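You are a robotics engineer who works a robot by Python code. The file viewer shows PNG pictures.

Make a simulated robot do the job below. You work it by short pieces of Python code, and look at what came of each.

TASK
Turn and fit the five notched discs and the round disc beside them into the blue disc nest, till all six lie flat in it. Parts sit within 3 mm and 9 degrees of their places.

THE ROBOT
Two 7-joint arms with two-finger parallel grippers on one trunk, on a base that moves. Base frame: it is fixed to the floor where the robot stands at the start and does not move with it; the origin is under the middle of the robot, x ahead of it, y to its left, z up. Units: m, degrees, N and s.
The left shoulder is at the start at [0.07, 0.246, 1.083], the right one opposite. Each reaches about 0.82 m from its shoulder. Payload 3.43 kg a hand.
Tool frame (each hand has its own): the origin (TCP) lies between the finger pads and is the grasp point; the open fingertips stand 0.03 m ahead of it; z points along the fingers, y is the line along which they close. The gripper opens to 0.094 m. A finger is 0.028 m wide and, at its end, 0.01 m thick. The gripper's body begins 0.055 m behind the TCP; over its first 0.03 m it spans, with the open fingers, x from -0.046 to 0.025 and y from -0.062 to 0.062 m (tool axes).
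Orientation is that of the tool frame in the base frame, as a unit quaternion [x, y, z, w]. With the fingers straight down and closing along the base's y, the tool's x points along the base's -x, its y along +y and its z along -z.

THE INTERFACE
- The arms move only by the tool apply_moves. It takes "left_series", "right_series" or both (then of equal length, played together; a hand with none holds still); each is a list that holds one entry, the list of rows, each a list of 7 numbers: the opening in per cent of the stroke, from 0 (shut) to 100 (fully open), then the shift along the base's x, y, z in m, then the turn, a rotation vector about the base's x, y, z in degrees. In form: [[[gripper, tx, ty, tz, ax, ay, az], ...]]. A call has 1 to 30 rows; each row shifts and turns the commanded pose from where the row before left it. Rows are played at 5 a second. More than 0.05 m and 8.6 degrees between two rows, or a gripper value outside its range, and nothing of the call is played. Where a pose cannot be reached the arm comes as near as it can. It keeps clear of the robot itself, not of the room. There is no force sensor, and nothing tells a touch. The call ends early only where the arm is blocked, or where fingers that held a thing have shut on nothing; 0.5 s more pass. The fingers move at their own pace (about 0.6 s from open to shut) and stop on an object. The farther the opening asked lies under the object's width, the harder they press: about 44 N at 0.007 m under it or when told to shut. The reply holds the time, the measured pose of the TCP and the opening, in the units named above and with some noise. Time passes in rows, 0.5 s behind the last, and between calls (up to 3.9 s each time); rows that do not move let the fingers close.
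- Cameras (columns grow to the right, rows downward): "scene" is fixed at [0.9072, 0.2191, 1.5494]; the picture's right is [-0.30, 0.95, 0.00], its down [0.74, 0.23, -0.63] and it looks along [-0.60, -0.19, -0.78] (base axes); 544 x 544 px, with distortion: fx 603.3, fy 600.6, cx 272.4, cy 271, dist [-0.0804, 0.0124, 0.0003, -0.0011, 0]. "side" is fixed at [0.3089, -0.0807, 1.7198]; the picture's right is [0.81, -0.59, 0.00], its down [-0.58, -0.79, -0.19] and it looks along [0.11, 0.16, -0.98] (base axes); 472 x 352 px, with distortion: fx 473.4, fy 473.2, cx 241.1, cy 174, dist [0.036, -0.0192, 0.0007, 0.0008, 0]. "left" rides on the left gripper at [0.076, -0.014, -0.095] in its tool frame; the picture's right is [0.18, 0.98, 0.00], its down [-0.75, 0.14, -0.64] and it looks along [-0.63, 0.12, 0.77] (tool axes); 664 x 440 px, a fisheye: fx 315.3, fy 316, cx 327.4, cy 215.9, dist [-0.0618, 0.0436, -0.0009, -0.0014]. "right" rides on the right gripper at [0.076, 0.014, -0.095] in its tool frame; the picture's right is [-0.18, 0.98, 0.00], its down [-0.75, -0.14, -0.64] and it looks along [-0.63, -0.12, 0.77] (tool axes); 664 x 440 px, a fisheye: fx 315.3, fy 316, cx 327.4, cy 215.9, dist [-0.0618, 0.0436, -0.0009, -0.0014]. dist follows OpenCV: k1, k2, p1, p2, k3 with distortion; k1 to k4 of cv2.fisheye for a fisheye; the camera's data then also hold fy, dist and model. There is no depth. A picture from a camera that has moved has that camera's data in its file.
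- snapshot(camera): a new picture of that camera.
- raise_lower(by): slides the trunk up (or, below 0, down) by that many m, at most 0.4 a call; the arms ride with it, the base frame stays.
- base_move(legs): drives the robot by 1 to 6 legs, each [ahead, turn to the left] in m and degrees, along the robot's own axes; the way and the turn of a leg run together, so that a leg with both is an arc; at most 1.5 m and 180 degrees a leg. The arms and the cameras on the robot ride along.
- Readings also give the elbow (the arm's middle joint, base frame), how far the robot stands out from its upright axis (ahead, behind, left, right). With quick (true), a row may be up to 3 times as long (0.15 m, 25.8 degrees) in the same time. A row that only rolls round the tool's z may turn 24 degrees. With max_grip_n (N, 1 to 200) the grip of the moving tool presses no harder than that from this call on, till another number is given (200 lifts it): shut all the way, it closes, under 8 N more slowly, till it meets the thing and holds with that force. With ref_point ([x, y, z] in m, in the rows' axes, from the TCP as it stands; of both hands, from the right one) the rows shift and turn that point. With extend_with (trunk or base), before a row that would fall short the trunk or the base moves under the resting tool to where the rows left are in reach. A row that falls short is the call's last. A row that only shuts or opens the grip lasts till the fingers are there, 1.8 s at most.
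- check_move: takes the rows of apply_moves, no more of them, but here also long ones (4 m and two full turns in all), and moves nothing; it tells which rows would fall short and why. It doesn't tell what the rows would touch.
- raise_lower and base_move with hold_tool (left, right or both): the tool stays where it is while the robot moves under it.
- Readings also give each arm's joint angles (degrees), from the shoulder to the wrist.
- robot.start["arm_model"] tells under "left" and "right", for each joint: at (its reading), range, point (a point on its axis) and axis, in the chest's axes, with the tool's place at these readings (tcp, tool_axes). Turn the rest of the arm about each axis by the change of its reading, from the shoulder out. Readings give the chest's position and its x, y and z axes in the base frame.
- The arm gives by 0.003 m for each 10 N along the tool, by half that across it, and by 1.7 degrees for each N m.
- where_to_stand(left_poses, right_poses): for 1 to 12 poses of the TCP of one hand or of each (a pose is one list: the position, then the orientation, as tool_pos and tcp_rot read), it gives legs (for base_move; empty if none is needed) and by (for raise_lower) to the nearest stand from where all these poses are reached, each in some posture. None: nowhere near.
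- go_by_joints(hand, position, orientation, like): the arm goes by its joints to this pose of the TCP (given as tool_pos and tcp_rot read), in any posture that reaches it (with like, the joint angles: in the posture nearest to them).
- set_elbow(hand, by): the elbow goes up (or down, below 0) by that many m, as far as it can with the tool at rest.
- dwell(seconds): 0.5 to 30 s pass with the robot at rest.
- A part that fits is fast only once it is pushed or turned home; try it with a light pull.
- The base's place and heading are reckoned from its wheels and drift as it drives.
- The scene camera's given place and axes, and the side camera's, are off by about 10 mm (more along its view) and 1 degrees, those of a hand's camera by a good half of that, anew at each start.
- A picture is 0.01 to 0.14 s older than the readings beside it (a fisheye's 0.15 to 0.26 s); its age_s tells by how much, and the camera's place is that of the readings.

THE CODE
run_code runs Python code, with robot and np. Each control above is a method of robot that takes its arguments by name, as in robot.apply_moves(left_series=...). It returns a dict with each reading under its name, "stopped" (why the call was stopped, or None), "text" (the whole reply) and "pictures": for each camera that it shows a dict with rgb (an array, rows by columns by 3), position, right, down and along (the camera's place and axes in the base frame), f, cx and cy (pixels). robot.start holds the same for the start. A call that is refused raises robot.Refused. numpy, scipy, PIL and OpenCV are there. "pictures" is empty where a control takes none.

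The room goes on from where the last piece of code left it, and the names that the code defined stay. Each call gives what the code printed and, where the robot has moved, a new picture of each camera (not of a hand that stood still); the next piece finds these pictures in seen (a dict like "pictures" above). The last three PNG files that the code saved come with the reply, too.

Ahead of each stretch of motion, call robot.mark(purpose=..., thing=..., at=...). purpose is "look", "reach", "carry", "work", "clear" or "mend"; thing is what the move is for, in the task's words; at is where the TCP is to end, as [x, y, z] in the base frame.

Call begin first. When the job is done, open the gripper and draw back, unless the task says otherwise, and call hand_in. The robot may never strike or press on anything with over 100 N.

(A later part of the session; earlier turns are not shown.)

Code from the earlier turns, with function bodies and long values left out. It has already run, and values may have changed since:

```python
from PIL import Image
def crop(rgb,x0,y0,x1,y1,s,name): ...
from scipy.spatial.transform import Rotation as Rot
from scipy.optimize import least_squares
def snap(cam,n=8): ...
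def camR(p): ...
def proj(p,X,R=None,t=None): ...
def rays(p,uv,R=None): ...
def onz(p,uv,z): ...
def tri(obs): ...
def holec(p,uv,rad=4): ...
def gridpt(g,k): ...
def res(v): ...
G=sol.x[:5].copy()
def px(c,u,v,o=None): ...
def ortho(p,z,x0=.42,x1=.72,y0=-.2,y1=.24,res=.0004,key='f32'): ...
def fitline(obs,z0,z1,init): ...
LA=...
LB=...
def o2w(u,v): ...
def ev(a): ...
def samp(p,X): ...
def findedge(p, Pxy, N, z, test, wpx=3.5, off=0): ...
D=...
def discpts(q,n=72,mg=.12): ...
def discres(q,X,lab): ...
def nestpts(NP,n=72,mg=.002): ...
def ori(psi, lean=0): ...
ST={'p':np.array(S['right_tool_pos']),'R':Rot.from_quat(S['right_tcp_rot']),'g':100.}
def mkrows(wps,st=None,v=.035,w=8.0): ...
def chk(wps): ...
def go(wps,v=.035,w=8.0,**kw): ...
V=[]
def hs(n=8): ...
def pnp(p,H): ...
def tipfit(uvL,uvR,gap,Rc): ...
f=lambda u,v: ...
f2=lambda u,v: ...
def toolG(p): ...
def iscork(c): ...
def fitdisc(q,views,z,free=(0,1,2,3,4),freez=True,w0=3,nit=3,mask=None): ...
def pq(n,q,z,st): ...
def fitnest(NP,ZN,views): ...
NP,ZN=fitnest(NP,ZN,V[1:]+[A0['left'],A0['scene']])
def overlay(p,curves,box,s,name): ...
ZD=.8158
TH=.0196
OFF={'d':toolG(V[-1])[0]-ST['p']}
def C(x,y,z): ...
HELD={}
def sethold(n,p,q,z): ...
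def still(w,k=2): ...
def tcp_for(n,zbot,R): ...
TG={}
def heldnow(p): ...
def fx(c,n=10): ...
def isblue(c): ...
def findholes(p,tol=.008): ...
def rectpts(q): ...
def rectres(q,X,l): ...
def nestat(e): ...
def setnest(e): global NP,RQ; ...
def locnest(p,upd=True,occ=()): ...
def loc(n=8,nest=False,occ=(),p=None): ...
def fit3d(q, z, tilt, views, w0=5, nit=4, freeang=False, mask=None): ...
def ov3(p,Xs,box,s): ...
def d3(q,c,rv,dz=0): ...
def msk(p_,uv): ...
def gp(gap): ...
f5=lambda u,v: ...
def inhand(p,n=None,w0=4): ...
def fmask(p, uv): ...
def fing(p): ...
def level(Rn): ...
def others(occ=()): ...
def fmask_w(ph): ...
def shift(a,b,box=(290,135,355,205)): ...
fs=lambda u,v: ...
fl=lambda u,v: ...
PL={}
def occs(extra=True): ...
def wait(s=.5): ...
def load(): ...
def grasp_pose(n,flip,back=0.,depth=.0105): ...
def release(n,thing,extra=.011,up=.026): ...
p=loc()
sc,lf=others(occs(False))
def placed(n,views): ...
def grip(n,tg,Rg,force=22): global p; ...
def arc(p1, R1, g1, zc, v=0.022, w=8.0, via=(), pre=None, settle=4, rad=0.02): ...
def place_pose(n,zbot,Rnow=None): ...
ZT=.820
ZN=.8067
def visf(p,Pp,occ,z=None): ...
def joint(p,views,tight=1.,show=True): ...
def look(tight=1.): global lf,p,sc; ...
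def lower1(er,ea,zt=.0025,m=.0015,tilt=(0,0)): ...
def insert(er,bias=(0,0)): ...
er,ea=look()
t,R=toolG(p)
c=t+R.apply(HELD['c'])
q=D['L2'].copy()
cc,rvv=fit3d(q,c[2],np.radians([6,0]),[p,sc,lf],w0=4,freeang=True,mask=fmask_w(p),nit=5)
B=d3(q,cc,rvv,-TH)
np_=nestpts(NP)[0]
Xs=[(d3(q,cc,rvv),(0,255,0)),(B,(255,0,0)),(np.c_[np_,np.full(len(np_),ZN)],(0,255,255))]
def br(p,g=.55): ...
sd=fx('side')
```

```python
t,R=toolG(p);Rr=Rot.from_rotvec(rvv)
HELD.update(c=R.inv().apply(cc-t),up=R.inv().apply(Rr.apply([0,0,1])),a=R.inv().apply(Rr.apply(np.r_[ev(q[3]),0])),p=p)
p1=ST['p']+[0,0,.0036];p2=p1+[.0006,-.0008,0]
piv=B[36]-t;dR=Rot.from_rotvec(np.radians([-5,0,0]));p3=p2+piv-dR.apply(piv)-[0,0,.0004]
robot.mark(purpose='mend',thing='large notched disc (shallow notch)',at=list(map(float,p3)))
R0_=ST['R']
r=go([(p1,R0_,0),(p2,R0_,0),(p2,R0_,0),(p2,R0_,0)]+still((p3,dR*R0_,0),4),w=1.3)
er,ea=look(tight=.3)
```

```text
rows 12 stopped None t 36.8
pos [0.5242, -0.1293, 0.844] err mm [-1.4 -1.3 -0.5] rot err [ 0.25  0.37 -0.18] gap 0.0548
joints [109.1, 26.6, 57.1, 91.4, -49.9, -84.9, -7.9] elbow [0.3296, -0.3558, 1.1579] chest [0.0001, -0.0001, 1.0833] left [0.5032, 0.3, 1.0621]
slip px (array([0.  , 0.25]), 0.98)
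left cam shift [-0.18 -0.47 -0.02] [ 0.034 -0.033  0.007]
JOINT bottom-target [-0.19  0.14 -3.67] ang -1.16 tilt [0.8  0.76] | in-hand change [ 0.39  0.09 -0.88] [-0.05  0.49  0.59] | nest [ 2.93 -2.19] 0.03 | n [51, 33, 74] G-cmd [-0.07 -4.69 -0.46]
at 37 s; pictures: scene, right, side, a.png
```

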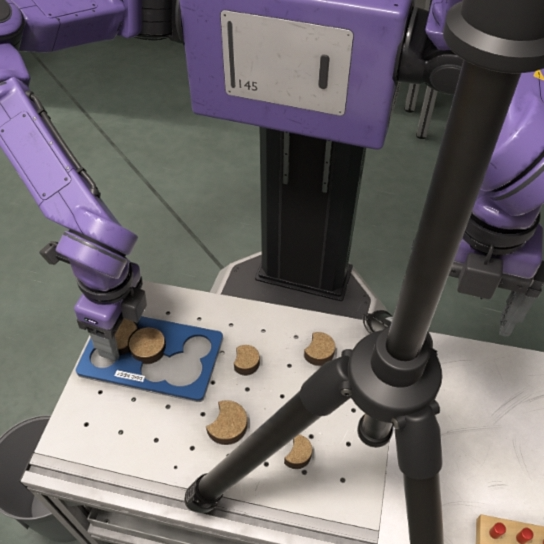

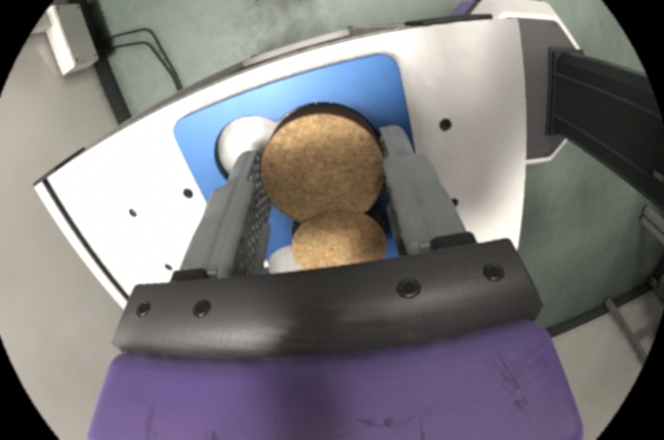

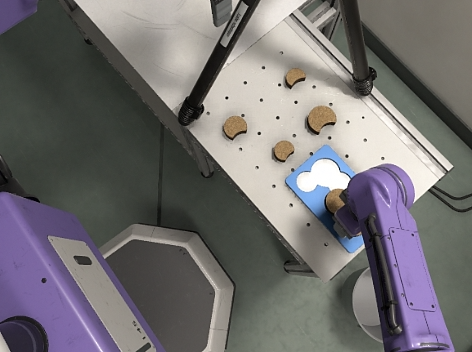

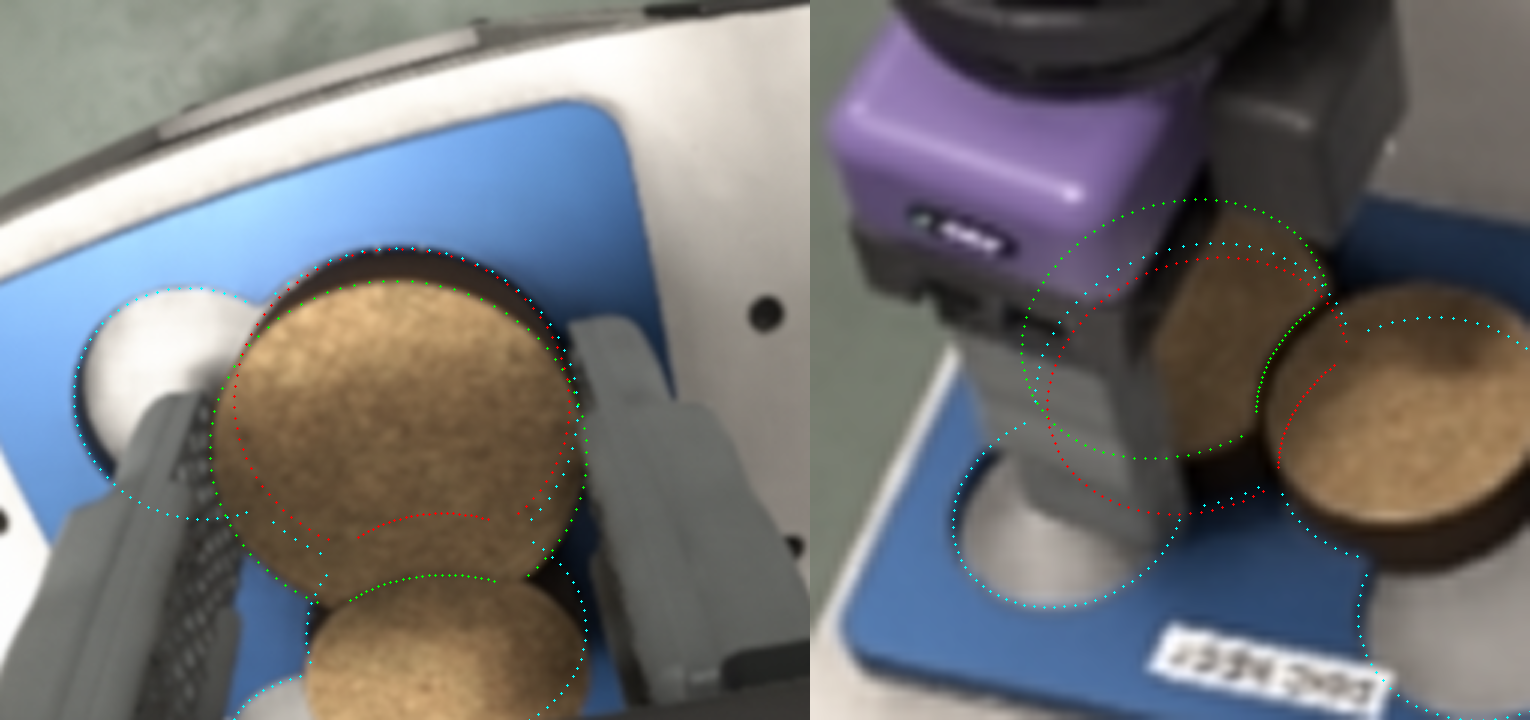

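```python
robot.mark(purpose='carry',thing='large notched disc (shallow notch)',at=list(map(float,ST['p']+[0,-.0002,-.0016])))
r=go(still((ST['p']+[0,-.0002,-.0016],ST['R'],0),1))
release('L2','large notched disc (shallow notch)',up=.02)
OFF['d']=np.array([-.0025,-.001,-.0005]);OFF['R']=Rot.from_rotvec(np.radians([.2,-.1,.2]))
tg,Rg=grasp_pose('M',False);Rc_=OFF['R'].inv()*Rg;g=gp(.058)
W=arc(C(*tg)+[0,0,.018],Rc_,g,.878,v=.03)
print(robot.check_move(right_series=[mkrows(W)])['text'])
def segd(X,L):
    a,b=L;u=(b-a)/np.linalg.norm(b-a);d=X-a;s=np.clip(d@u,0,np.linalg.norm(b-a)*.85);return np.linalg.norm(d-s[:,None]*u,axis=1)-np.where(s<.06,.024,.014)
def box(xs,ys,zs): return np.array([[x,y,z] for x in np.linspace(*xs,5) for y in np.linspace(*ys,7) for z in np.linspace(*zs,7)])
def clear(t,R,gap=.06):
    parts={'fing':box((-.018,.018),(-gap/2-.016,gap/2+.016),(-.055,.033)),'body':box((-.028,.028),(-.056,.056),(-.115,-.05)),'box':box((-.048,0),(-.02,.02),(-.1,-.05)),'cam':box((.05,.1),(-.01,.04),(-.125,-.075)),'neck':box((-.035,.035),(-.035,.035),(-.16,-.11))}
    o={k:round(min(segd(t+R.apply(X),L).min() for L in(LA,LB))*1e3) for k,X in parts.items()}
    w=t+R.apply([[0,0,-.19]]);o['wristc']=round(min(segd(w,L).min() for L in(LA,LB))*1e3);return o
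print(clear(tg,Rg),clear(tg+[0,0,.04],Rg))
```

```text
rows 2 stopped None t 37.4
pos [0.5246, -0.1295, 0.8426] err mm [-1.  -1.3 -0.3] rot err [ 0.25  0.22 -0.09] gap 0.0548
joints [108.9, 26.6, 57.1, 91.4, -50.2, -84.6, -8.0] elbow [0.3307, -0.3524, 1.1581] chest [0.0, -0.0, 1.0833] left [0.5032, 0.3002, 1.0621]
rows 3 stopped None t 38.5
pos [0.5236, -0.1287, 0.8628] err mm [-2.  -0.5 -0.1] rot err [ 0.33  0.13 -0.17] gap 0.0649
joints [110.7, 27.4, 58.2, 92.2, -48.2, -87.2, -7.2] elbow [0.3273, -0.3594, 1.1649] chest [0.0001, -0.0, 1.0833] left [0.5033, 0.3002, 1.0621]
every row is in reach
{'fing': 31, 'body': 38, 'box': 19, 'cam': 119, 'neck': 43, 'wristc': 106} {'fing': 31, 'body': 46, 'box': 26, 'cam': 127, 'neck': 51, 'wristc': 125}
at 39 s; pictures: scene, right, side
```

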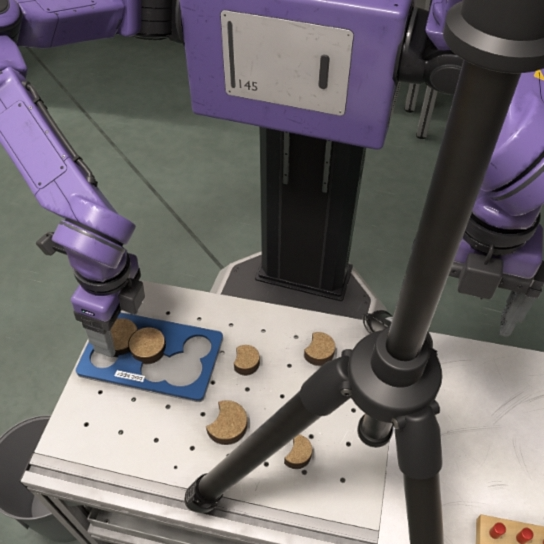

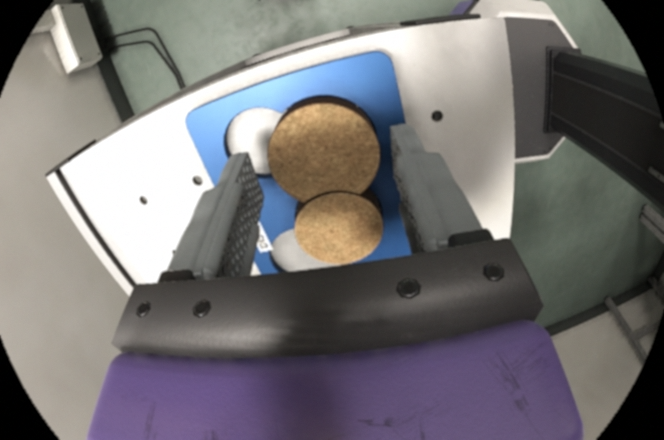

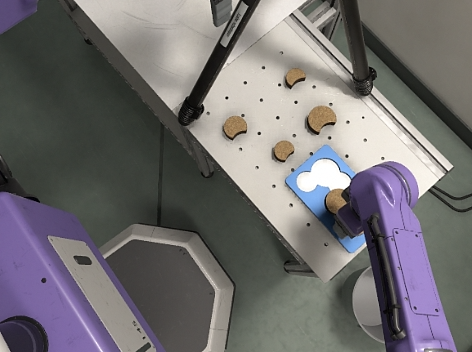

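```python
W=arc(C(*tg)+[0,-.003,.018],Rc_,g,.876,v=.03)
robot.mark(purpose='reach',thing='medium notched disc',at=list(map(float,C(*tg))))
r=go(W)
p=loc();sc,lf=others(occs(False));setnest(sc['e']);sd=fx('side')
qq,z,st,_=fitdisc(D['M'],[p],ZD,free=(0,1,2,3,4),freez=False);pq('M',qq,z,st)
pq('M',*fitdisc(D['M'],[p],ZD,free=(0,1,2,3,4,5),freez=False)[:3])
print('to go',np.round((tg-toolG(p)[0])*1e3,1))
for n in PL:placed(n,[sc,sd])
overlay(br(p),[(discpts(qq)[0],ZD,(0,255,0)),(discpts(qq)[0],G[2],(255,0,0))],(240,80,410,220),8,'a.png')
```

```text
rows 17 stopped None t 42.0
pos [0.4554, 0.1449, 0.8564] err mm [-0.8 -0.3 -0.9] rot err [-0.02  0.32 -0.4 ] gap 0.0558
joints [105.6, -13.4, 64.6, 68.0, -39.1, -83.6, 15.1] elbow [0.3372, -0.1505, 1.1442] chest [0.0002, 0.0002, 1.0829] left [0.5033, 0.3003, 1.062]
pnp (9, np.float64(0.076)) toolG [455.22 140.81 856.59] G-cmd [-0.95 -4.44 -0.71] G-meas [-0.18 -4.09  0.19] rot [0.14 0.4  0.14]
holes 19 edges 88 89 mad 0.07 nest [ 3.05 -2.12] 0.08 bias 0.06
holes 8 edges 0 0 mad 0.06 nest [-18.16   8.35] -4.94 bias 0.0
M [453.71 148.86  23.2 ] -97.5 [38.37 26.  ] 0.8158 (np.float64(0.12), 49)
M [453.71 148.86  23.2 ] -97.5 [38.37 26.  ] 0.8158 (np.float64(0.12), 49)
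to go [ -1.5   6.4 -17.8]
3d [525.55 -87.81 819.37] [0.2 0.6 0. ] 0.12 [86, 52]
R off mm [-0.15  0.48] top 0.8194 rot [0.2 0.6 0. ]
3d [ 525.72 -134.08  819.97] [ 2.9  1.2 -1.1] 0.15 [119, 63]
L2 off mm [ 0.02 -0.5 ] top 0.82 rot [ 2.9  1.2 -1.1]
at 42 s; pictures: scene, right, side, a.png
```

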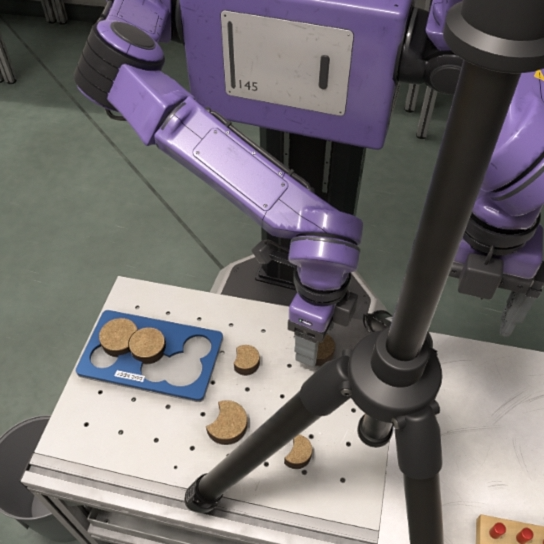

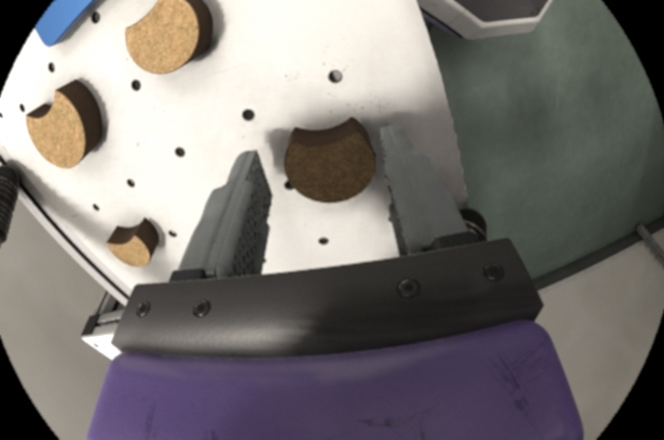

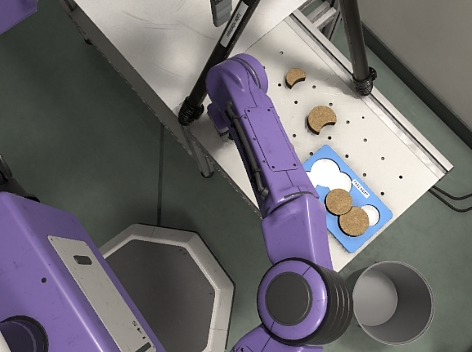

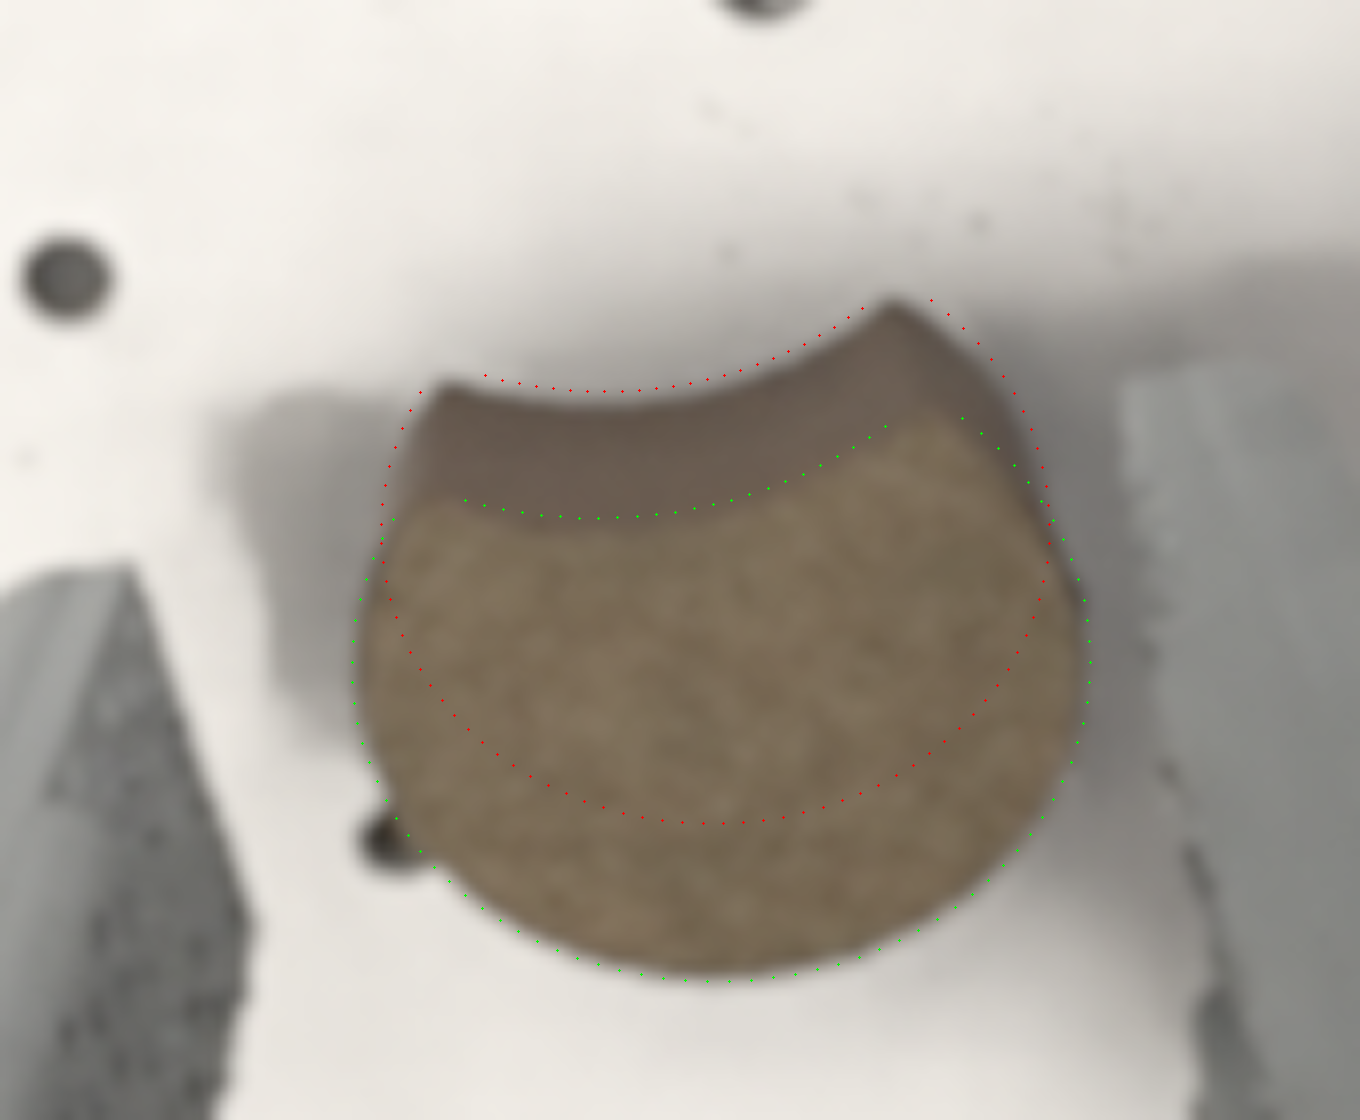

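```python
import inspect
print(p['f32'][165:175,325:335].mean((0,1)),p['f32'][135:139,310:320].mean((0,1)))
def iscork(c): return (c[...,0]>c[...,2]*1.25)&(c[...,0]>45)&(c[...,0]>c[...,1]*1.08)&(c[...,1]>c[...,2]*np.where(c[...,0]<90,1.33,1.15))
def findedge(p,Pxy,N,z,test,wpx=3.5,off=0):
    P3=np.c_[Pxy,np.full(len(Pxy),z)];N3=np.c_[N,np.zeros(len(N))];T3=np.c_[-N[:,1],N[:,0],np.zeros(len(N))]
    u0=proj(p,P3);un=(proj(p,P3+N3*1e-3)-u0)*1e3;ut=(proj(p,P3+T3*1e-3)-u0)*1e3
    sc=np.abs(un[:,0]*ut[:,1]-un[:,1]*ut[:,0])/np.linalg.norm(ut,axis=1)
    s=np.arange(-wpx-2.5,wpx+2.51,.25)
    C,uv=samp(p,P3[:,None]+N3[:,None]*(s[None,:]/sc[:,None])[...,None])
    g=np.linalg.norm(C[:,4:]-C[:,:-4],axis=2);sg=s[2:-2]
    out=np.zeros(len(P3));ok=np.zeros(len(P3),bool);h,w=p['f32'].shape[:2]
    for i in range(len(P3)):
        if uv[i].min()<2 or uv[i,:,0].max()>w-3 or uv[i,:,1].max()>h-3: continue
        gi=g[i];m=gi[np.abs(sg)<=wpx].max()
        for k in range(7,len(gi)-7):
            if gi[k]>=gi[k-1] and gi[k]>gi[k+1] and gi[k]>.4*m:
                cin=C[i,max(k+2-9,0):k+2-5].mean(0)
                if test(cin) and gi[k]>max(6,min(18,.085*np.linalg.norm(cin))):
                    a,b=k,k
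                    while a>0 and gi[a-1]<gi[a] and gi[a-1]>.5*gi[k]: a-=1
                    while b<len(gi)-1 and gi[b+1]<gi[b] and gi[b+1]>.5*gi[k]: b+=1
                    ww=gi[a:b+1]-.5*gi[k]; out[i]=(ww*sg[a:b+1]).sum()/ww.sum();ok[i]=True
                    break
    E=P3+N3*(out/sc)[:,None]
    view=p['t']-P3; wall=(view[:,:2]*N).sum(1)/view[:,2]*sc
    return proj(p,E),ok,sc,wall
for n in['M','S2','L1']:pq(n,*fitdisc(D[n],[p],ZD,free=(0,1,2,3,4),freez=False)[:3])
def grip(n,tg,Rg,force=22):
    global p
    Rc_=OFF['R'].inv()*Rg;T=C(*tg);g=ST['g']
    r=go([(T+[0,0,.011],Rc_,g,.01),(T+[0,0,.004],Rc_,g,.008),(T,Rc_,g),(T,Rc_,g),(T,Rc_,0),(T,Rc_,0)],max_grip_n=force)
    p=loc();qq,z,st,_=fitdisc(D[n],[p],ZD,free=(0,1,3),freez=False,w0=5,nit=4);pq(n,qq,z,st);sethold(n,p,qq,ZD);HELD['p']=p
    u,v=proj(p,np.r_[qq[:2]-.006*ev(qq[3]),ZD])[0].astype(int);HELD['box']=(u-20,v-12,u+20,v+12)
    overlay(br(p),[(discpts(qq)[0],ZD,(0,255,0)),(discpts(qq)[0],G[2],(255,0,0))],(240,80,410,230),6,'a.png')
grip('M',tg,Rg)
```

```text
[65.8375  52.3     35.62875] [49.26875  38.503124 30.584375]
M [453.85 148.99  23.05] -97.7 [37.6 26. ] 0.8158 (np.float64(0.16), 88)
S2 [503.8  54.2  19.8] -79.8 [41.64 29.  ] 0.8158 (np.float64(0.1), 104)
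L1 [602.48  60.87  27.64] -94.4 [34.93 23.5 ] 0.8158 (np.float64(0.12), 124)
rows 6 stopped None t 43.9
pos [0.4548, 0.1505, 0.8384] err mm [ 0.2 -1.2 -1.1] rot err [ 0.22  0.32 -0.21] gap 0.045
joints [104.0, -15.2, 63.1, 66.4, -40.5, -81.5, 14.6] elbow [0.3358, -0.1445, 1.1376] chest [0.0001, 0.0002, 1.0829] left [0.5033, 0.3003, 1.062]
pnp (8, np.float64(0.085)) toolG [453.9  147.08 839.06] G-cmd [-0.73 -4.6  -0.45] G-meas [-0.9  -3.42  0.66] rot [0.2  0.46 0.09]
M [454.45 149.37  22.89] -96.5 [38.37 26.  ] 0.8158 (np.float64(0.28), 76)
held in tool [-2.32 -0.27 23.26] [ 1.    -0.019 -0.001]
at 44 s; pictures: scene, right, side, a.png
```

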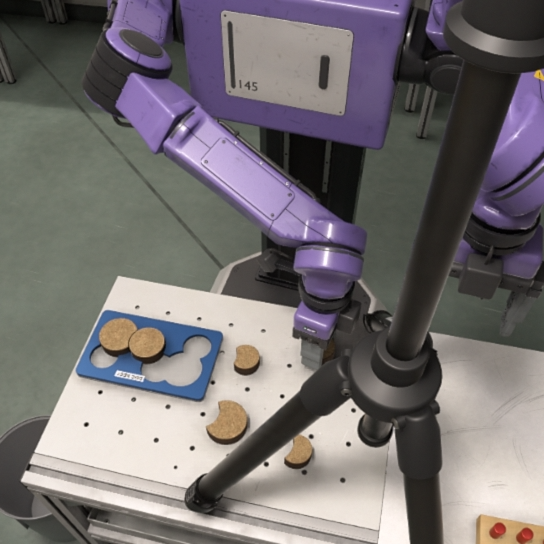

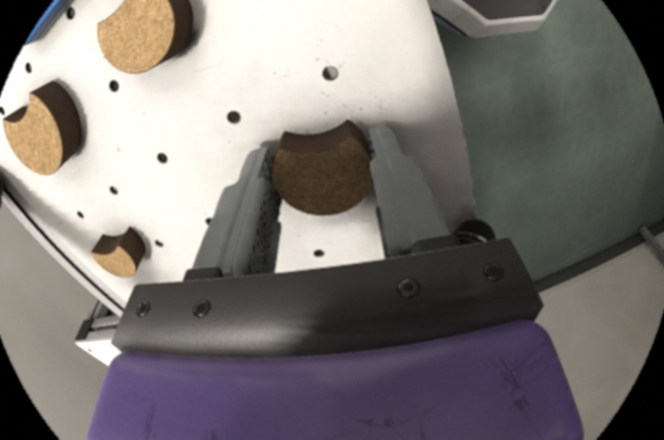

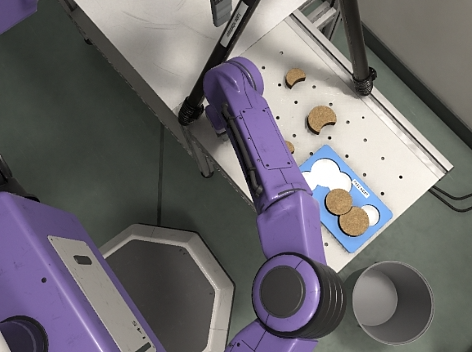

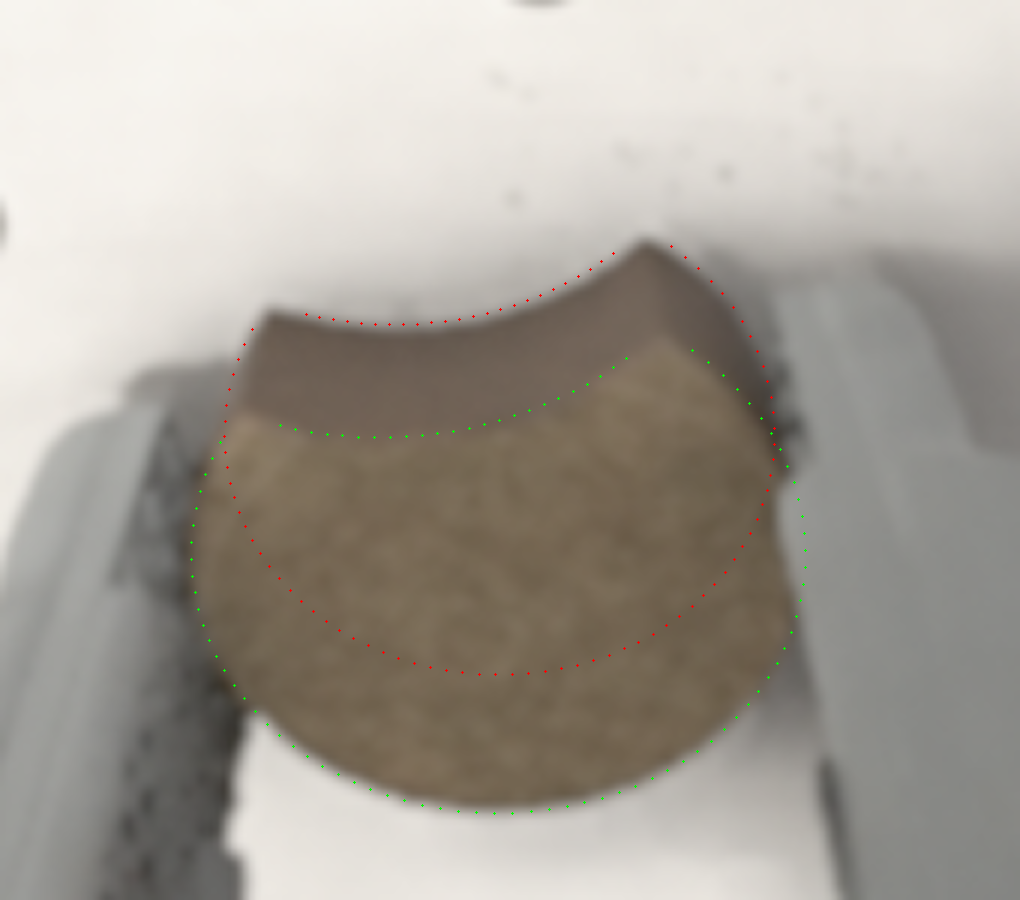

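```python
def iswall(c): return (c[...,0]<110)&(c[...,0]>c[...,2]*1.1)&(c[...,1]<c[...,2]*1.36)
def botang(p,n):
    q,z=heldnow(p);z=z-TH
    for it in range(3):
        Pp,N,lab=discpts(q,144,.1);uv,ok,sc_,wall=findedge(p,Pp,N,z,iswall,3);ok&=(wall*.019>5)&fmask(p,uv)
        def mk(v):
            u=q.copy();u[[0,1,3]]=v[:3];return u
        s=least_squares(lambda v:np.r_[discres(mk(v),onz(p,uv[ok],z),lab[ok])*sc_[ok]-v[3],(v[:2]-q[:2])/.0003],np.r_[q[[0,1,3]],0],loss='cauchy',f_scale=.5,x_scale=[.001,.001,.02,1])
    print('bottom edge: d',np.round((s.x[:2]-q[:2])*1e3,2),np.degrees(s.x[2]-q[3]).round(2),'bias',s.x[3].round(2),np.bincount(lab[ok]))
botang(p,'M')
def offpred(R): return np.array([0,-.0025,-.0005])+R.apply([.0023,0,0])
def carry(n,thing,**kw):
    tg,RG=place_pose(n,ZT+.005);Rc_=OFF['R'].inv()*RG;OFF['d']=offpred(RG);OFF['m']=OFF['d']+[.001,.001,.001];h=C(*tg)-.001*np.r_[ev(TG[n][2]),0]
    W=arc(h,Rc_,0,h[2]+.012,**kw);txt=robot.check_move(right_series=[mkrows(W)])['text'];print(len(W),txt);assert 'every row' in txt
    robot.mark(purpose='carry',thing=thing,at=list(map(float,h-[0,0,.0245])))
    return go(W)
r=carry('M','medium notched disc',pre=np.array([0,-.004]))
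er,ea=look()
```

```text
bottom edge: d [-0.04  0.03] -0.77 bias -0.58 [13 48]
19 every row is in reach
rows 19 stopped None t 47.8
pos [0.5537, -0.0596, 0.8674] err mm [ 0.5 -1.6 -1. ] rot err [0.4  0.07 0.06] gap 0.045
joints [112.5, 13.9, 53.6, 79.8, -38.8, -77.9, 30.7] elbow [0.3426, -0.2932, 1.1775] chest [0.0002, 0.0001, 1.0828] left [0.5034, 0.3002, 1.062]
slip px (array([0., 0.]), 0.97)
left cam shift [-0.16  0.04 -0.41] [-0.02  -0.05   0.005]
JOINT bottom-target [ 2.82  0.32 17.66] ang 0.05 tilt [ 0.43 -0.45] | in-hand change [-0.04 -0.11 -0.36] [-0.17  0.07  0.65] | nest [ 2.92 -2.07] 0.08 | n [78, 41, 24] G-cmd [-0.19 -4.68 -1.53]
at 48 s; pictures: scene, right, side, a.png
```

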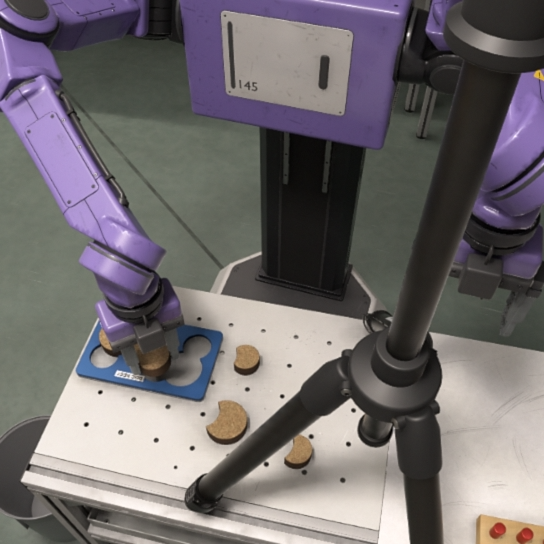

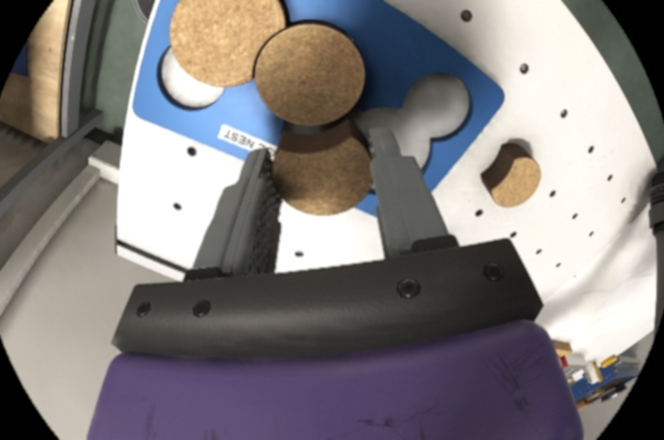

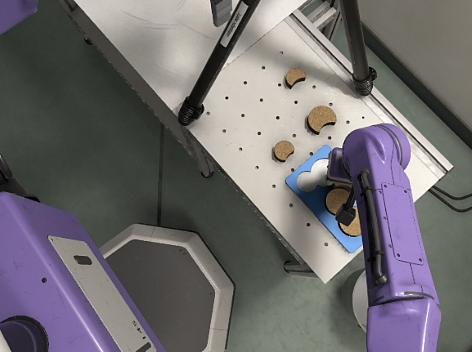

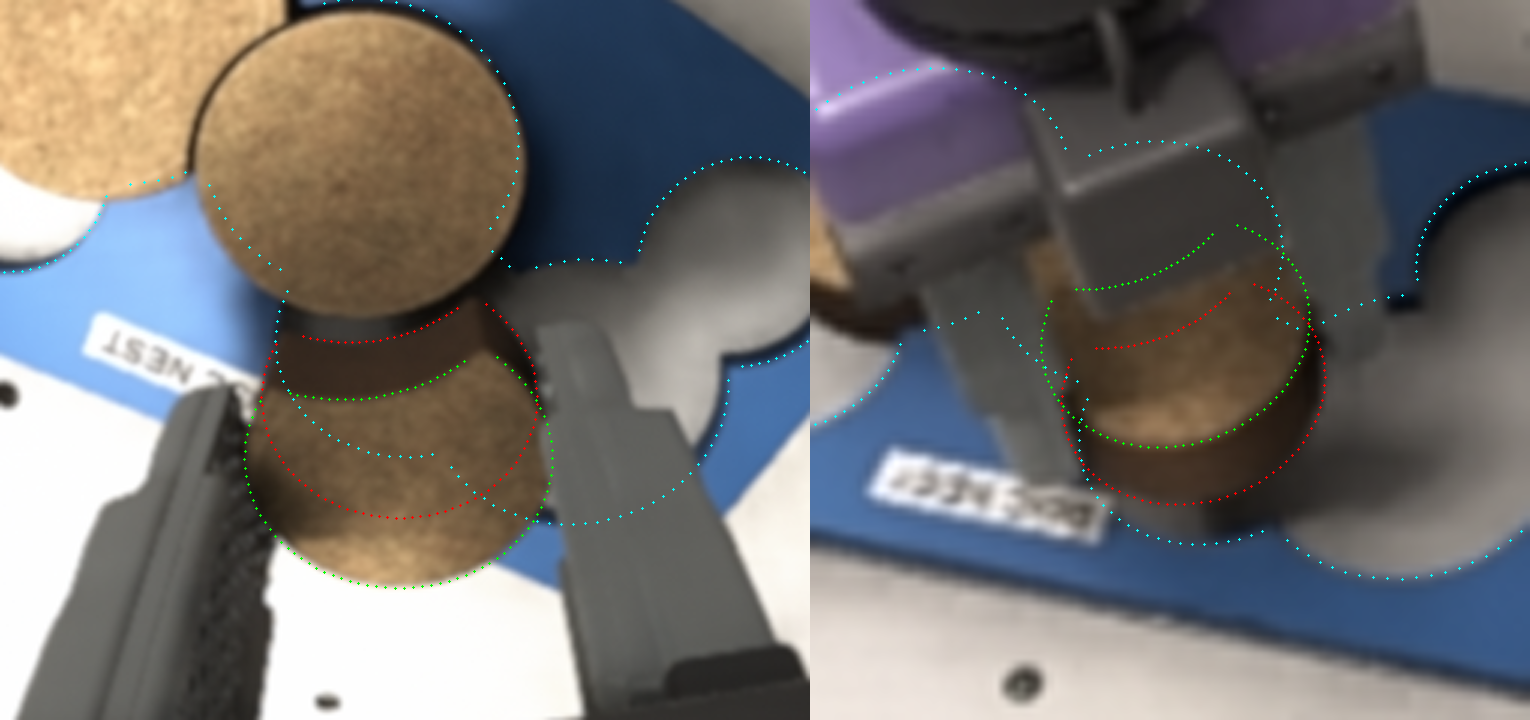

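```python
def placed2(n,views):
    q=D[n].copy();q[:2]=TG[n][:2];q[3]=TG[n][2]
    q,z,st,_=fitdisc(q,views,ZT,free=(0,1,2,3),freez=False,w0=2.5)
    print(n,'off',np.round((q[:2]-TG[n][:2])*1e3,2),'r',(q[2]*1e3).round(2),'ang',np.degrees(q[3]-TG[n][2]).round(1),st);PL[n]=np.r_[q[:2],q[3]]
placed2('R',[p]);placed2('L2',[p])
r=lower1(er,ea,zt=.0022);er,ea=look();placed2('R',[p])
```

```text
R off [0.1  0.52] r 25.21 ang 0.0 (np.float64(0.13), 80)
L2 off [-0.04  0.36] r 27.71 ang -2.8 (np.float64(0.24), 76)
rows 10 stopped None t 49.9
pos [0.5492, -0.0589, 0.8512] err mm [-1.2 -0.5 -1.7] rot err [ 0.33 -0.08  0.11] gap 0.045
joints [111.5, 13.6, 52.7, 80.6, -40.3, -75.6, 30.7] elbow [0.3422, -0.294, 1.1709] chest [0.0003, 0.0002, 1.0828] left [0.5034, 0.3003, 1.0619]
slip px (array([0., 0.]), 0.97)
left cam shift [ 0.11  0.16 -0.64] [-0.042 -0.024 -0.001]
JOINT bottom-target [-0.79  1.11  2.66] ang -0.13 tilt [ 0.49 -0.54] | in-hand change [-0.02 -0.11 -0.34] [-0.19  0.    0.84] | nest [ 2.92 -2.07] 0.08 | n [80, 41, 22] G-cmd [-1.   -3.57 -1.05]
R off [-0.65  0.08] r 25.2 ang 0.0 (np.float64(0.14), 86)
at 50 s; pictures: scene, right, side, a.png
```

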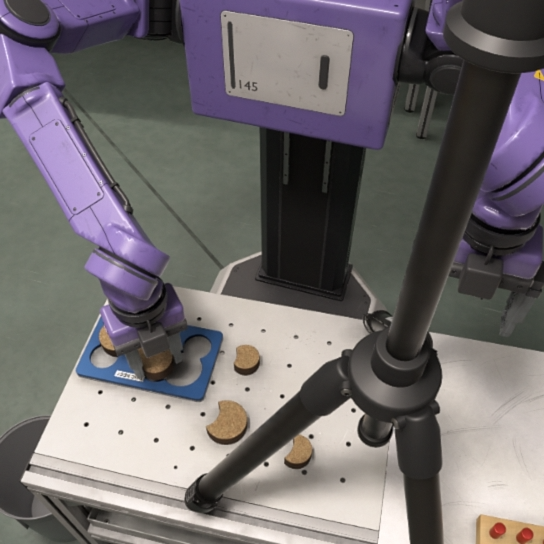

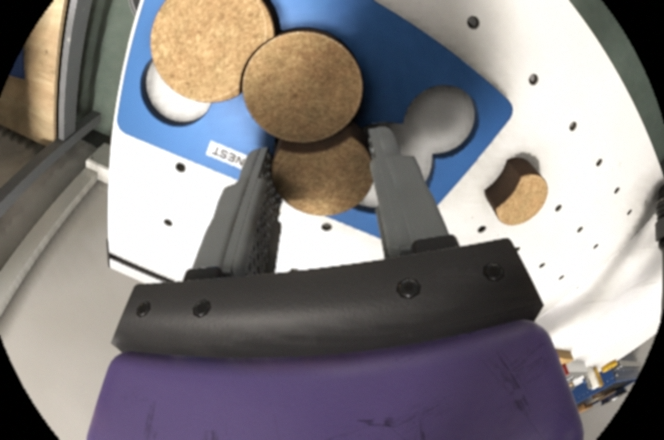

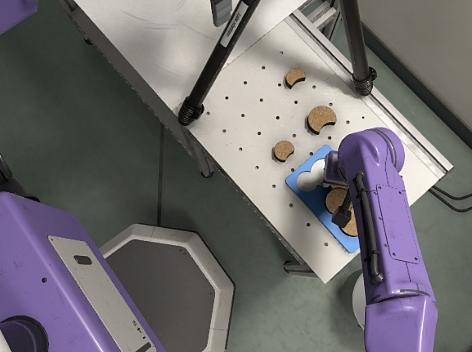

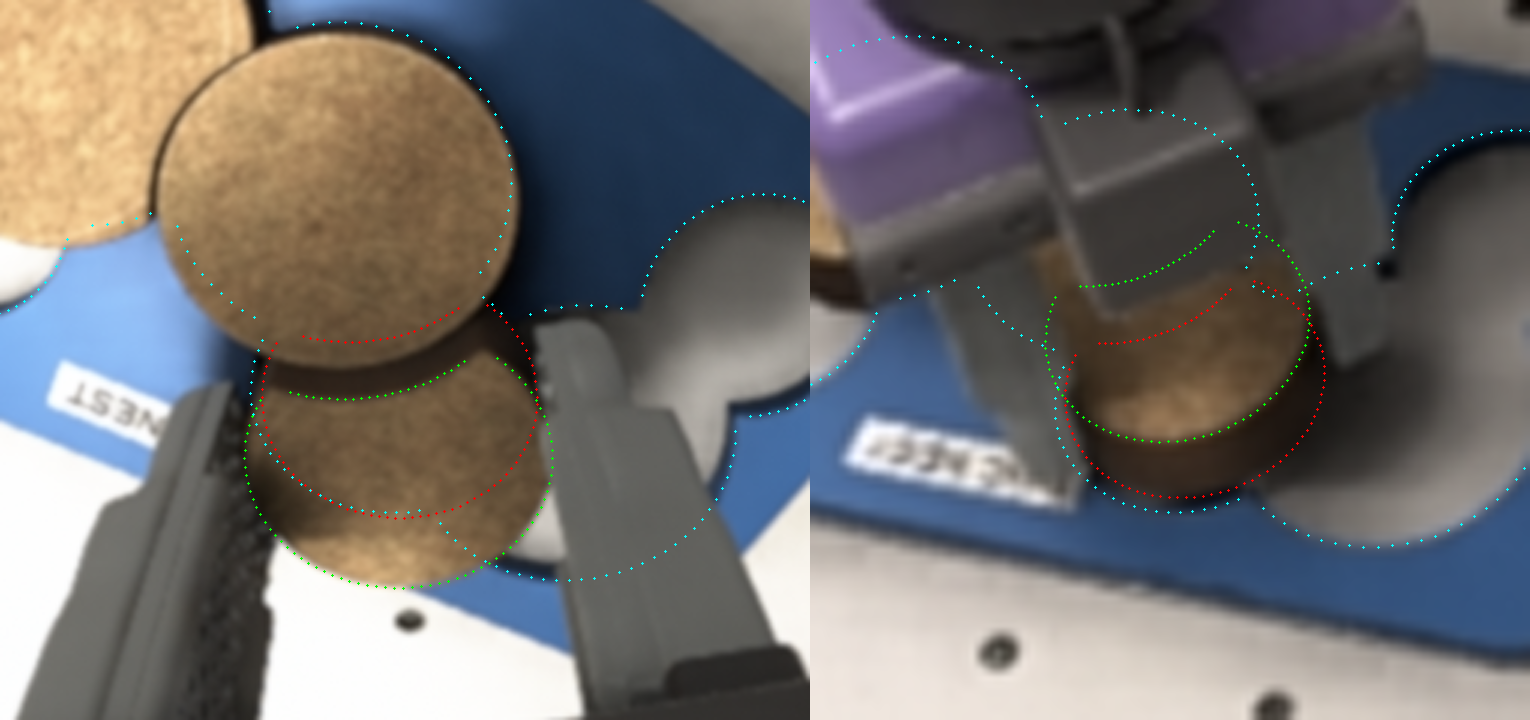

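```python
def trim(er,ea=0,zt=.001,bias=(0,0)):
    dR=Rot.from_rotvec(np.radians([0,0,-ea]));b=(OFF['R']*ST['R']).apply(HELD['c']-HELD['up']*TH)
    return go(still((ST['p']-er+np.r_[bias,zt]+b-dR.apply(b),dR*ST['R'],0),4))
r=trim(er,bias=(0,.0001));er,ea=look();placed2('R',[p])
```

```text
rows 5 stopped None t 51.0
pos [0.5509, -0.0609, 0.8507] err mm [-0.3 -1.5 -0.5] rot err [0.4  0.07 0.11] gap 0.045
joints [111.4, 13.7, 52.5, 80.5, -40.4, -75.5, 30.5] elbow [0.3435, -0.292, 1.1736] chest [0.0002, 0.0001, 1.0828] left [0.5033, 0.3002, 1.062]
slip px (array([0., 0.]), 0.97)
left cam shift [ 0.02 -0.02 -0.41] [-0.019 -0.018  0.007]
JOINT bottom-target [-0.17 -0.33  0.97] ang 0.28 tilt [ 0.6  -0.67] | in-hand change [-0.02 -0.09 -0.34] [-0.15 -0.15  0.8 ] | nest [ 2.94 -2.11] 0.07 | n [80, 40, 23] G-cmd [-1.17 -4.11 -1.09]
R off [-0.71  0.01] r 25.16 ang 0.0 (np.float64(0.15), 86)
at 51 s; pictures: scene, side, a.png
```

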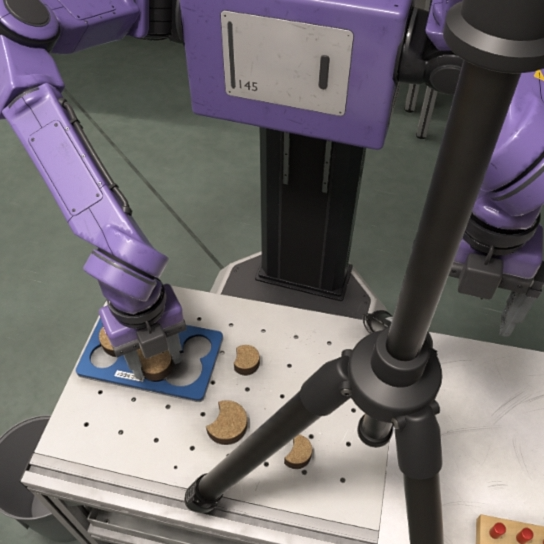

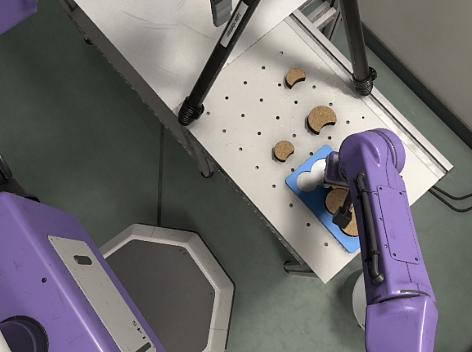

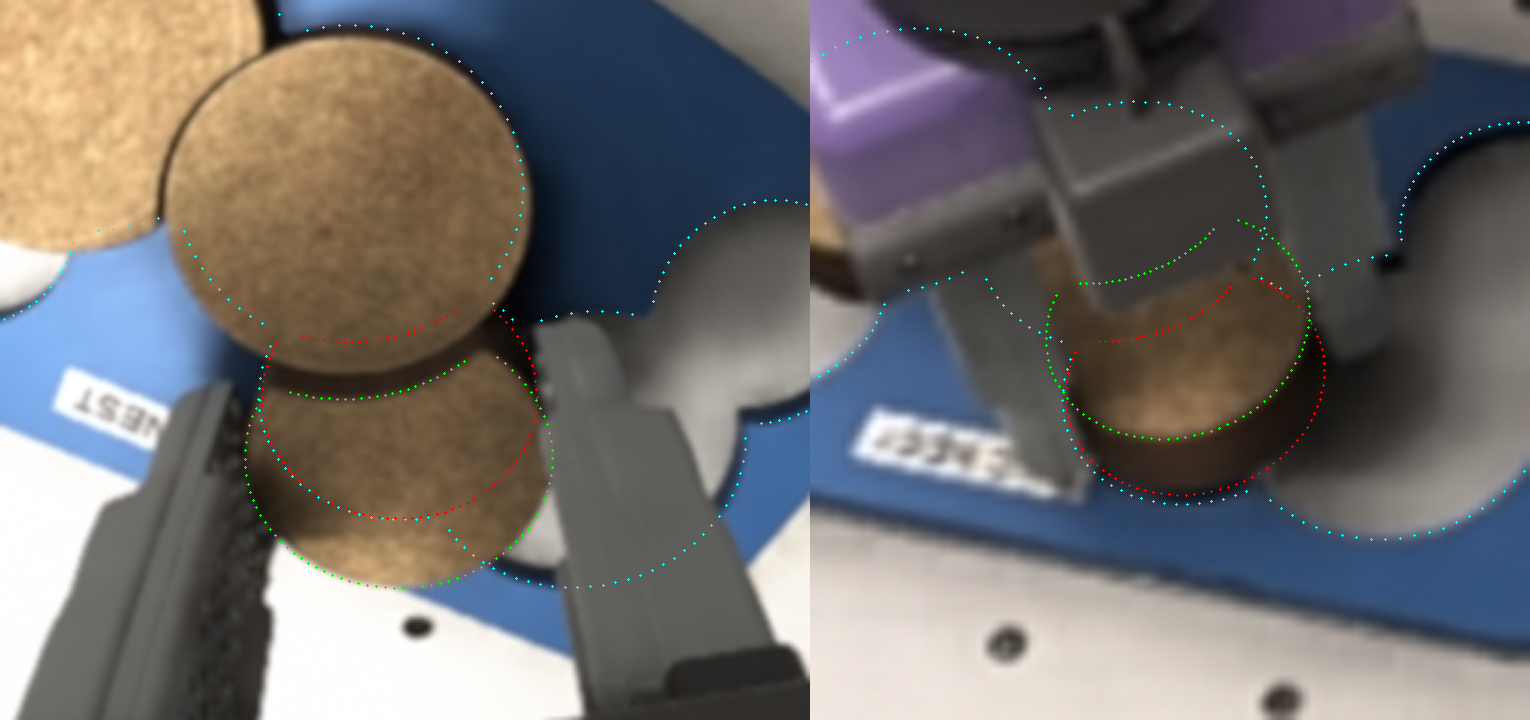

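```python
def enter(er,bias=(0,0),depth=.0025):
    p0_=ST['p'].copy();d=np.r_[-er[:2]+bias,0]
    return go([(p0_+d,ST['R'],0)]+still((p0_+d-[0,0,er[2]+depth],ST['R'],0,.0013),3))
r=enter(er,(0,.00005));er,ea=look()
```

```text
rows 7 stopped None t 52.5
pos [0.5499, -0.0604, 0.8463] err mm [-1.4 -1.4 -1.5] rot err [0.4  0.07 0.11] gap 0.045
joints [111.0, 13.4, 52.4, 80.2, -40.6, -75.0, 30.4] elbow [0.3439, -0.2902, 1.1701] chest [0.0002, 0.0001, 1.0828] left [0.5033, 0.3002, 1.062]
slip px (array([0., 0.]), 0.97)
left cam shift [ 0.01  0.12 -0.52] [-0.033 -0.025  0.006]
JOINT bottom-target [-0.01  0.92 -2.68] ang -0.03 tilt [ 0.53 -0.58] | in-hand change [-0.07 -0.12 -0.3 ] [-0.17 -0.11  0.97] | nest [ 2.91 -2.12] 0.1 | n [76, 45, 22] G-cmd [-1.23 -3.2  -1.23]
at 53 s; pictures: scene, right, side, a.png
```

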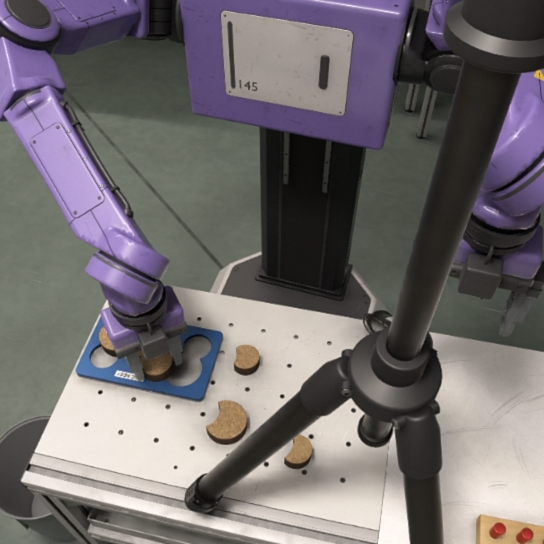

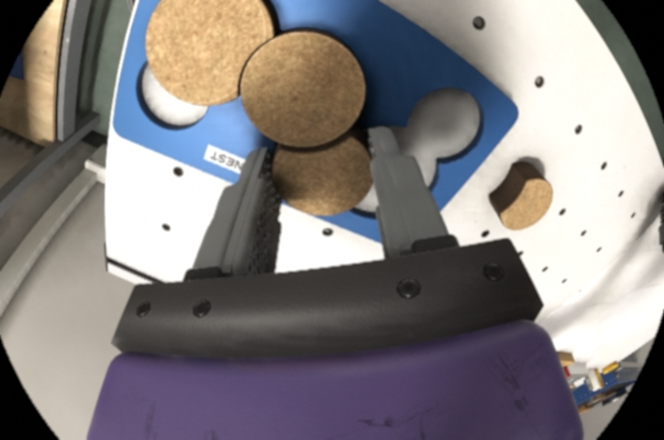

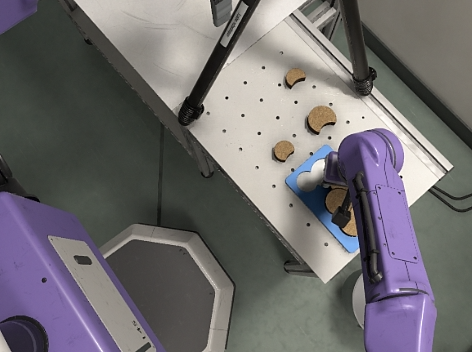

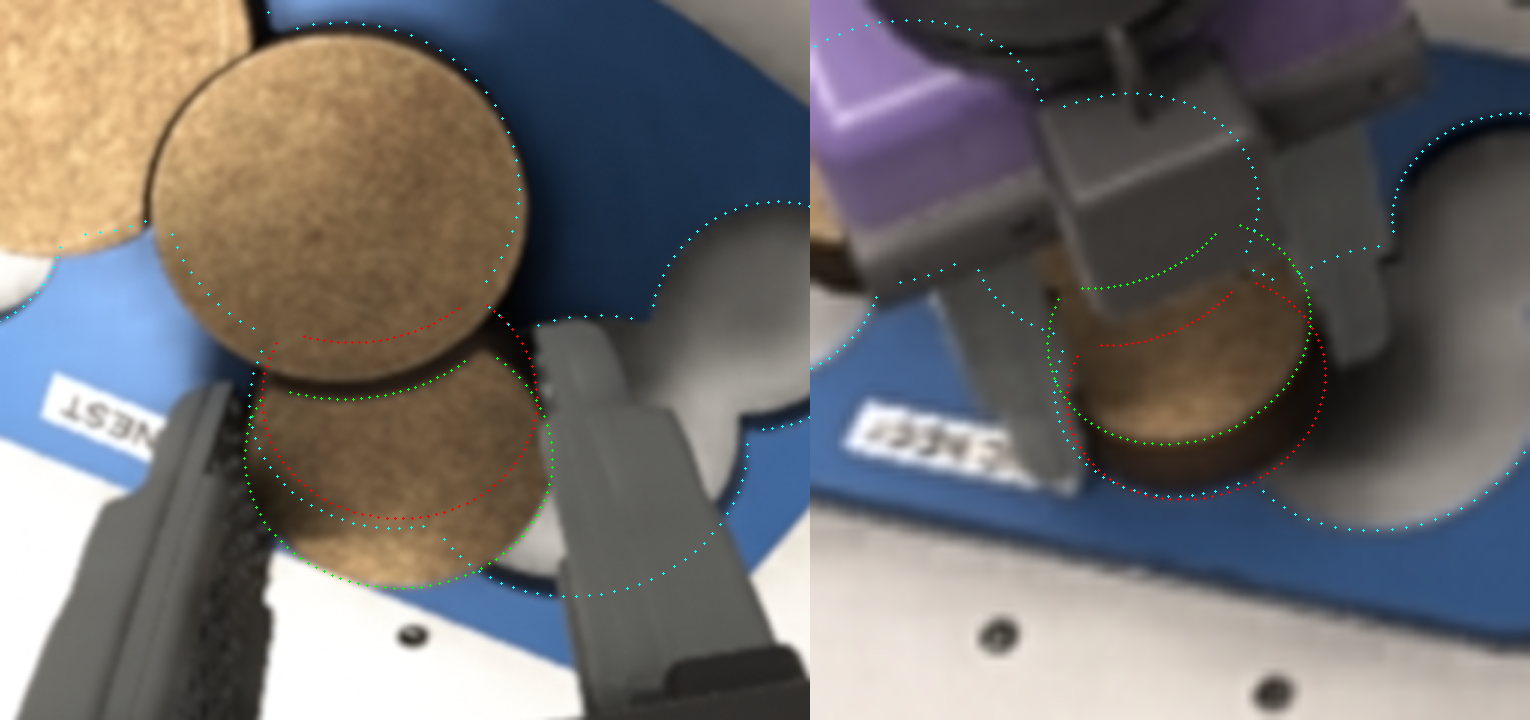

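```python
r=go(still((ST['p']+[0,-.0008,-.0033],ST['R'],0,.002),3));er,ea=look()
```

```text
rows 5 stopped None t 53.6
pos [0.5504, -0.0615, 0.8426] err mm [-0.9 -1.7 -1.9] rot err [0.4  0.07 0.11] gap 0.045
joints [110.7, 13.4, 52.2, 80.1, -40.9, -74.7, 30.2] elbow [0.3445, -0.2916, 1.1683] chest [0.0002, 0.0001, 1.0828] left [0.5034, 0.3002, 1.062]
slip px (array([0., 0.]), 0.97)
left cam shift [ 0.04  0.13 -0.31] [-0.025 -0.004  0.008]
JOINT bottom-target [ 0.53 -0.04 -5.64] ang 0.34 tilt [ 0.55 -0.56] | in-hand change [-0.1  -0.07 -0.26] [-0.17 -0.1   0.68] | nest [ 2.92 -2.13] 0.08 | n [72, 43, 23] G-cmd [-0.66 -3.45 -0.85]
at 54 s; pictures: scene, right, side, a.png
```

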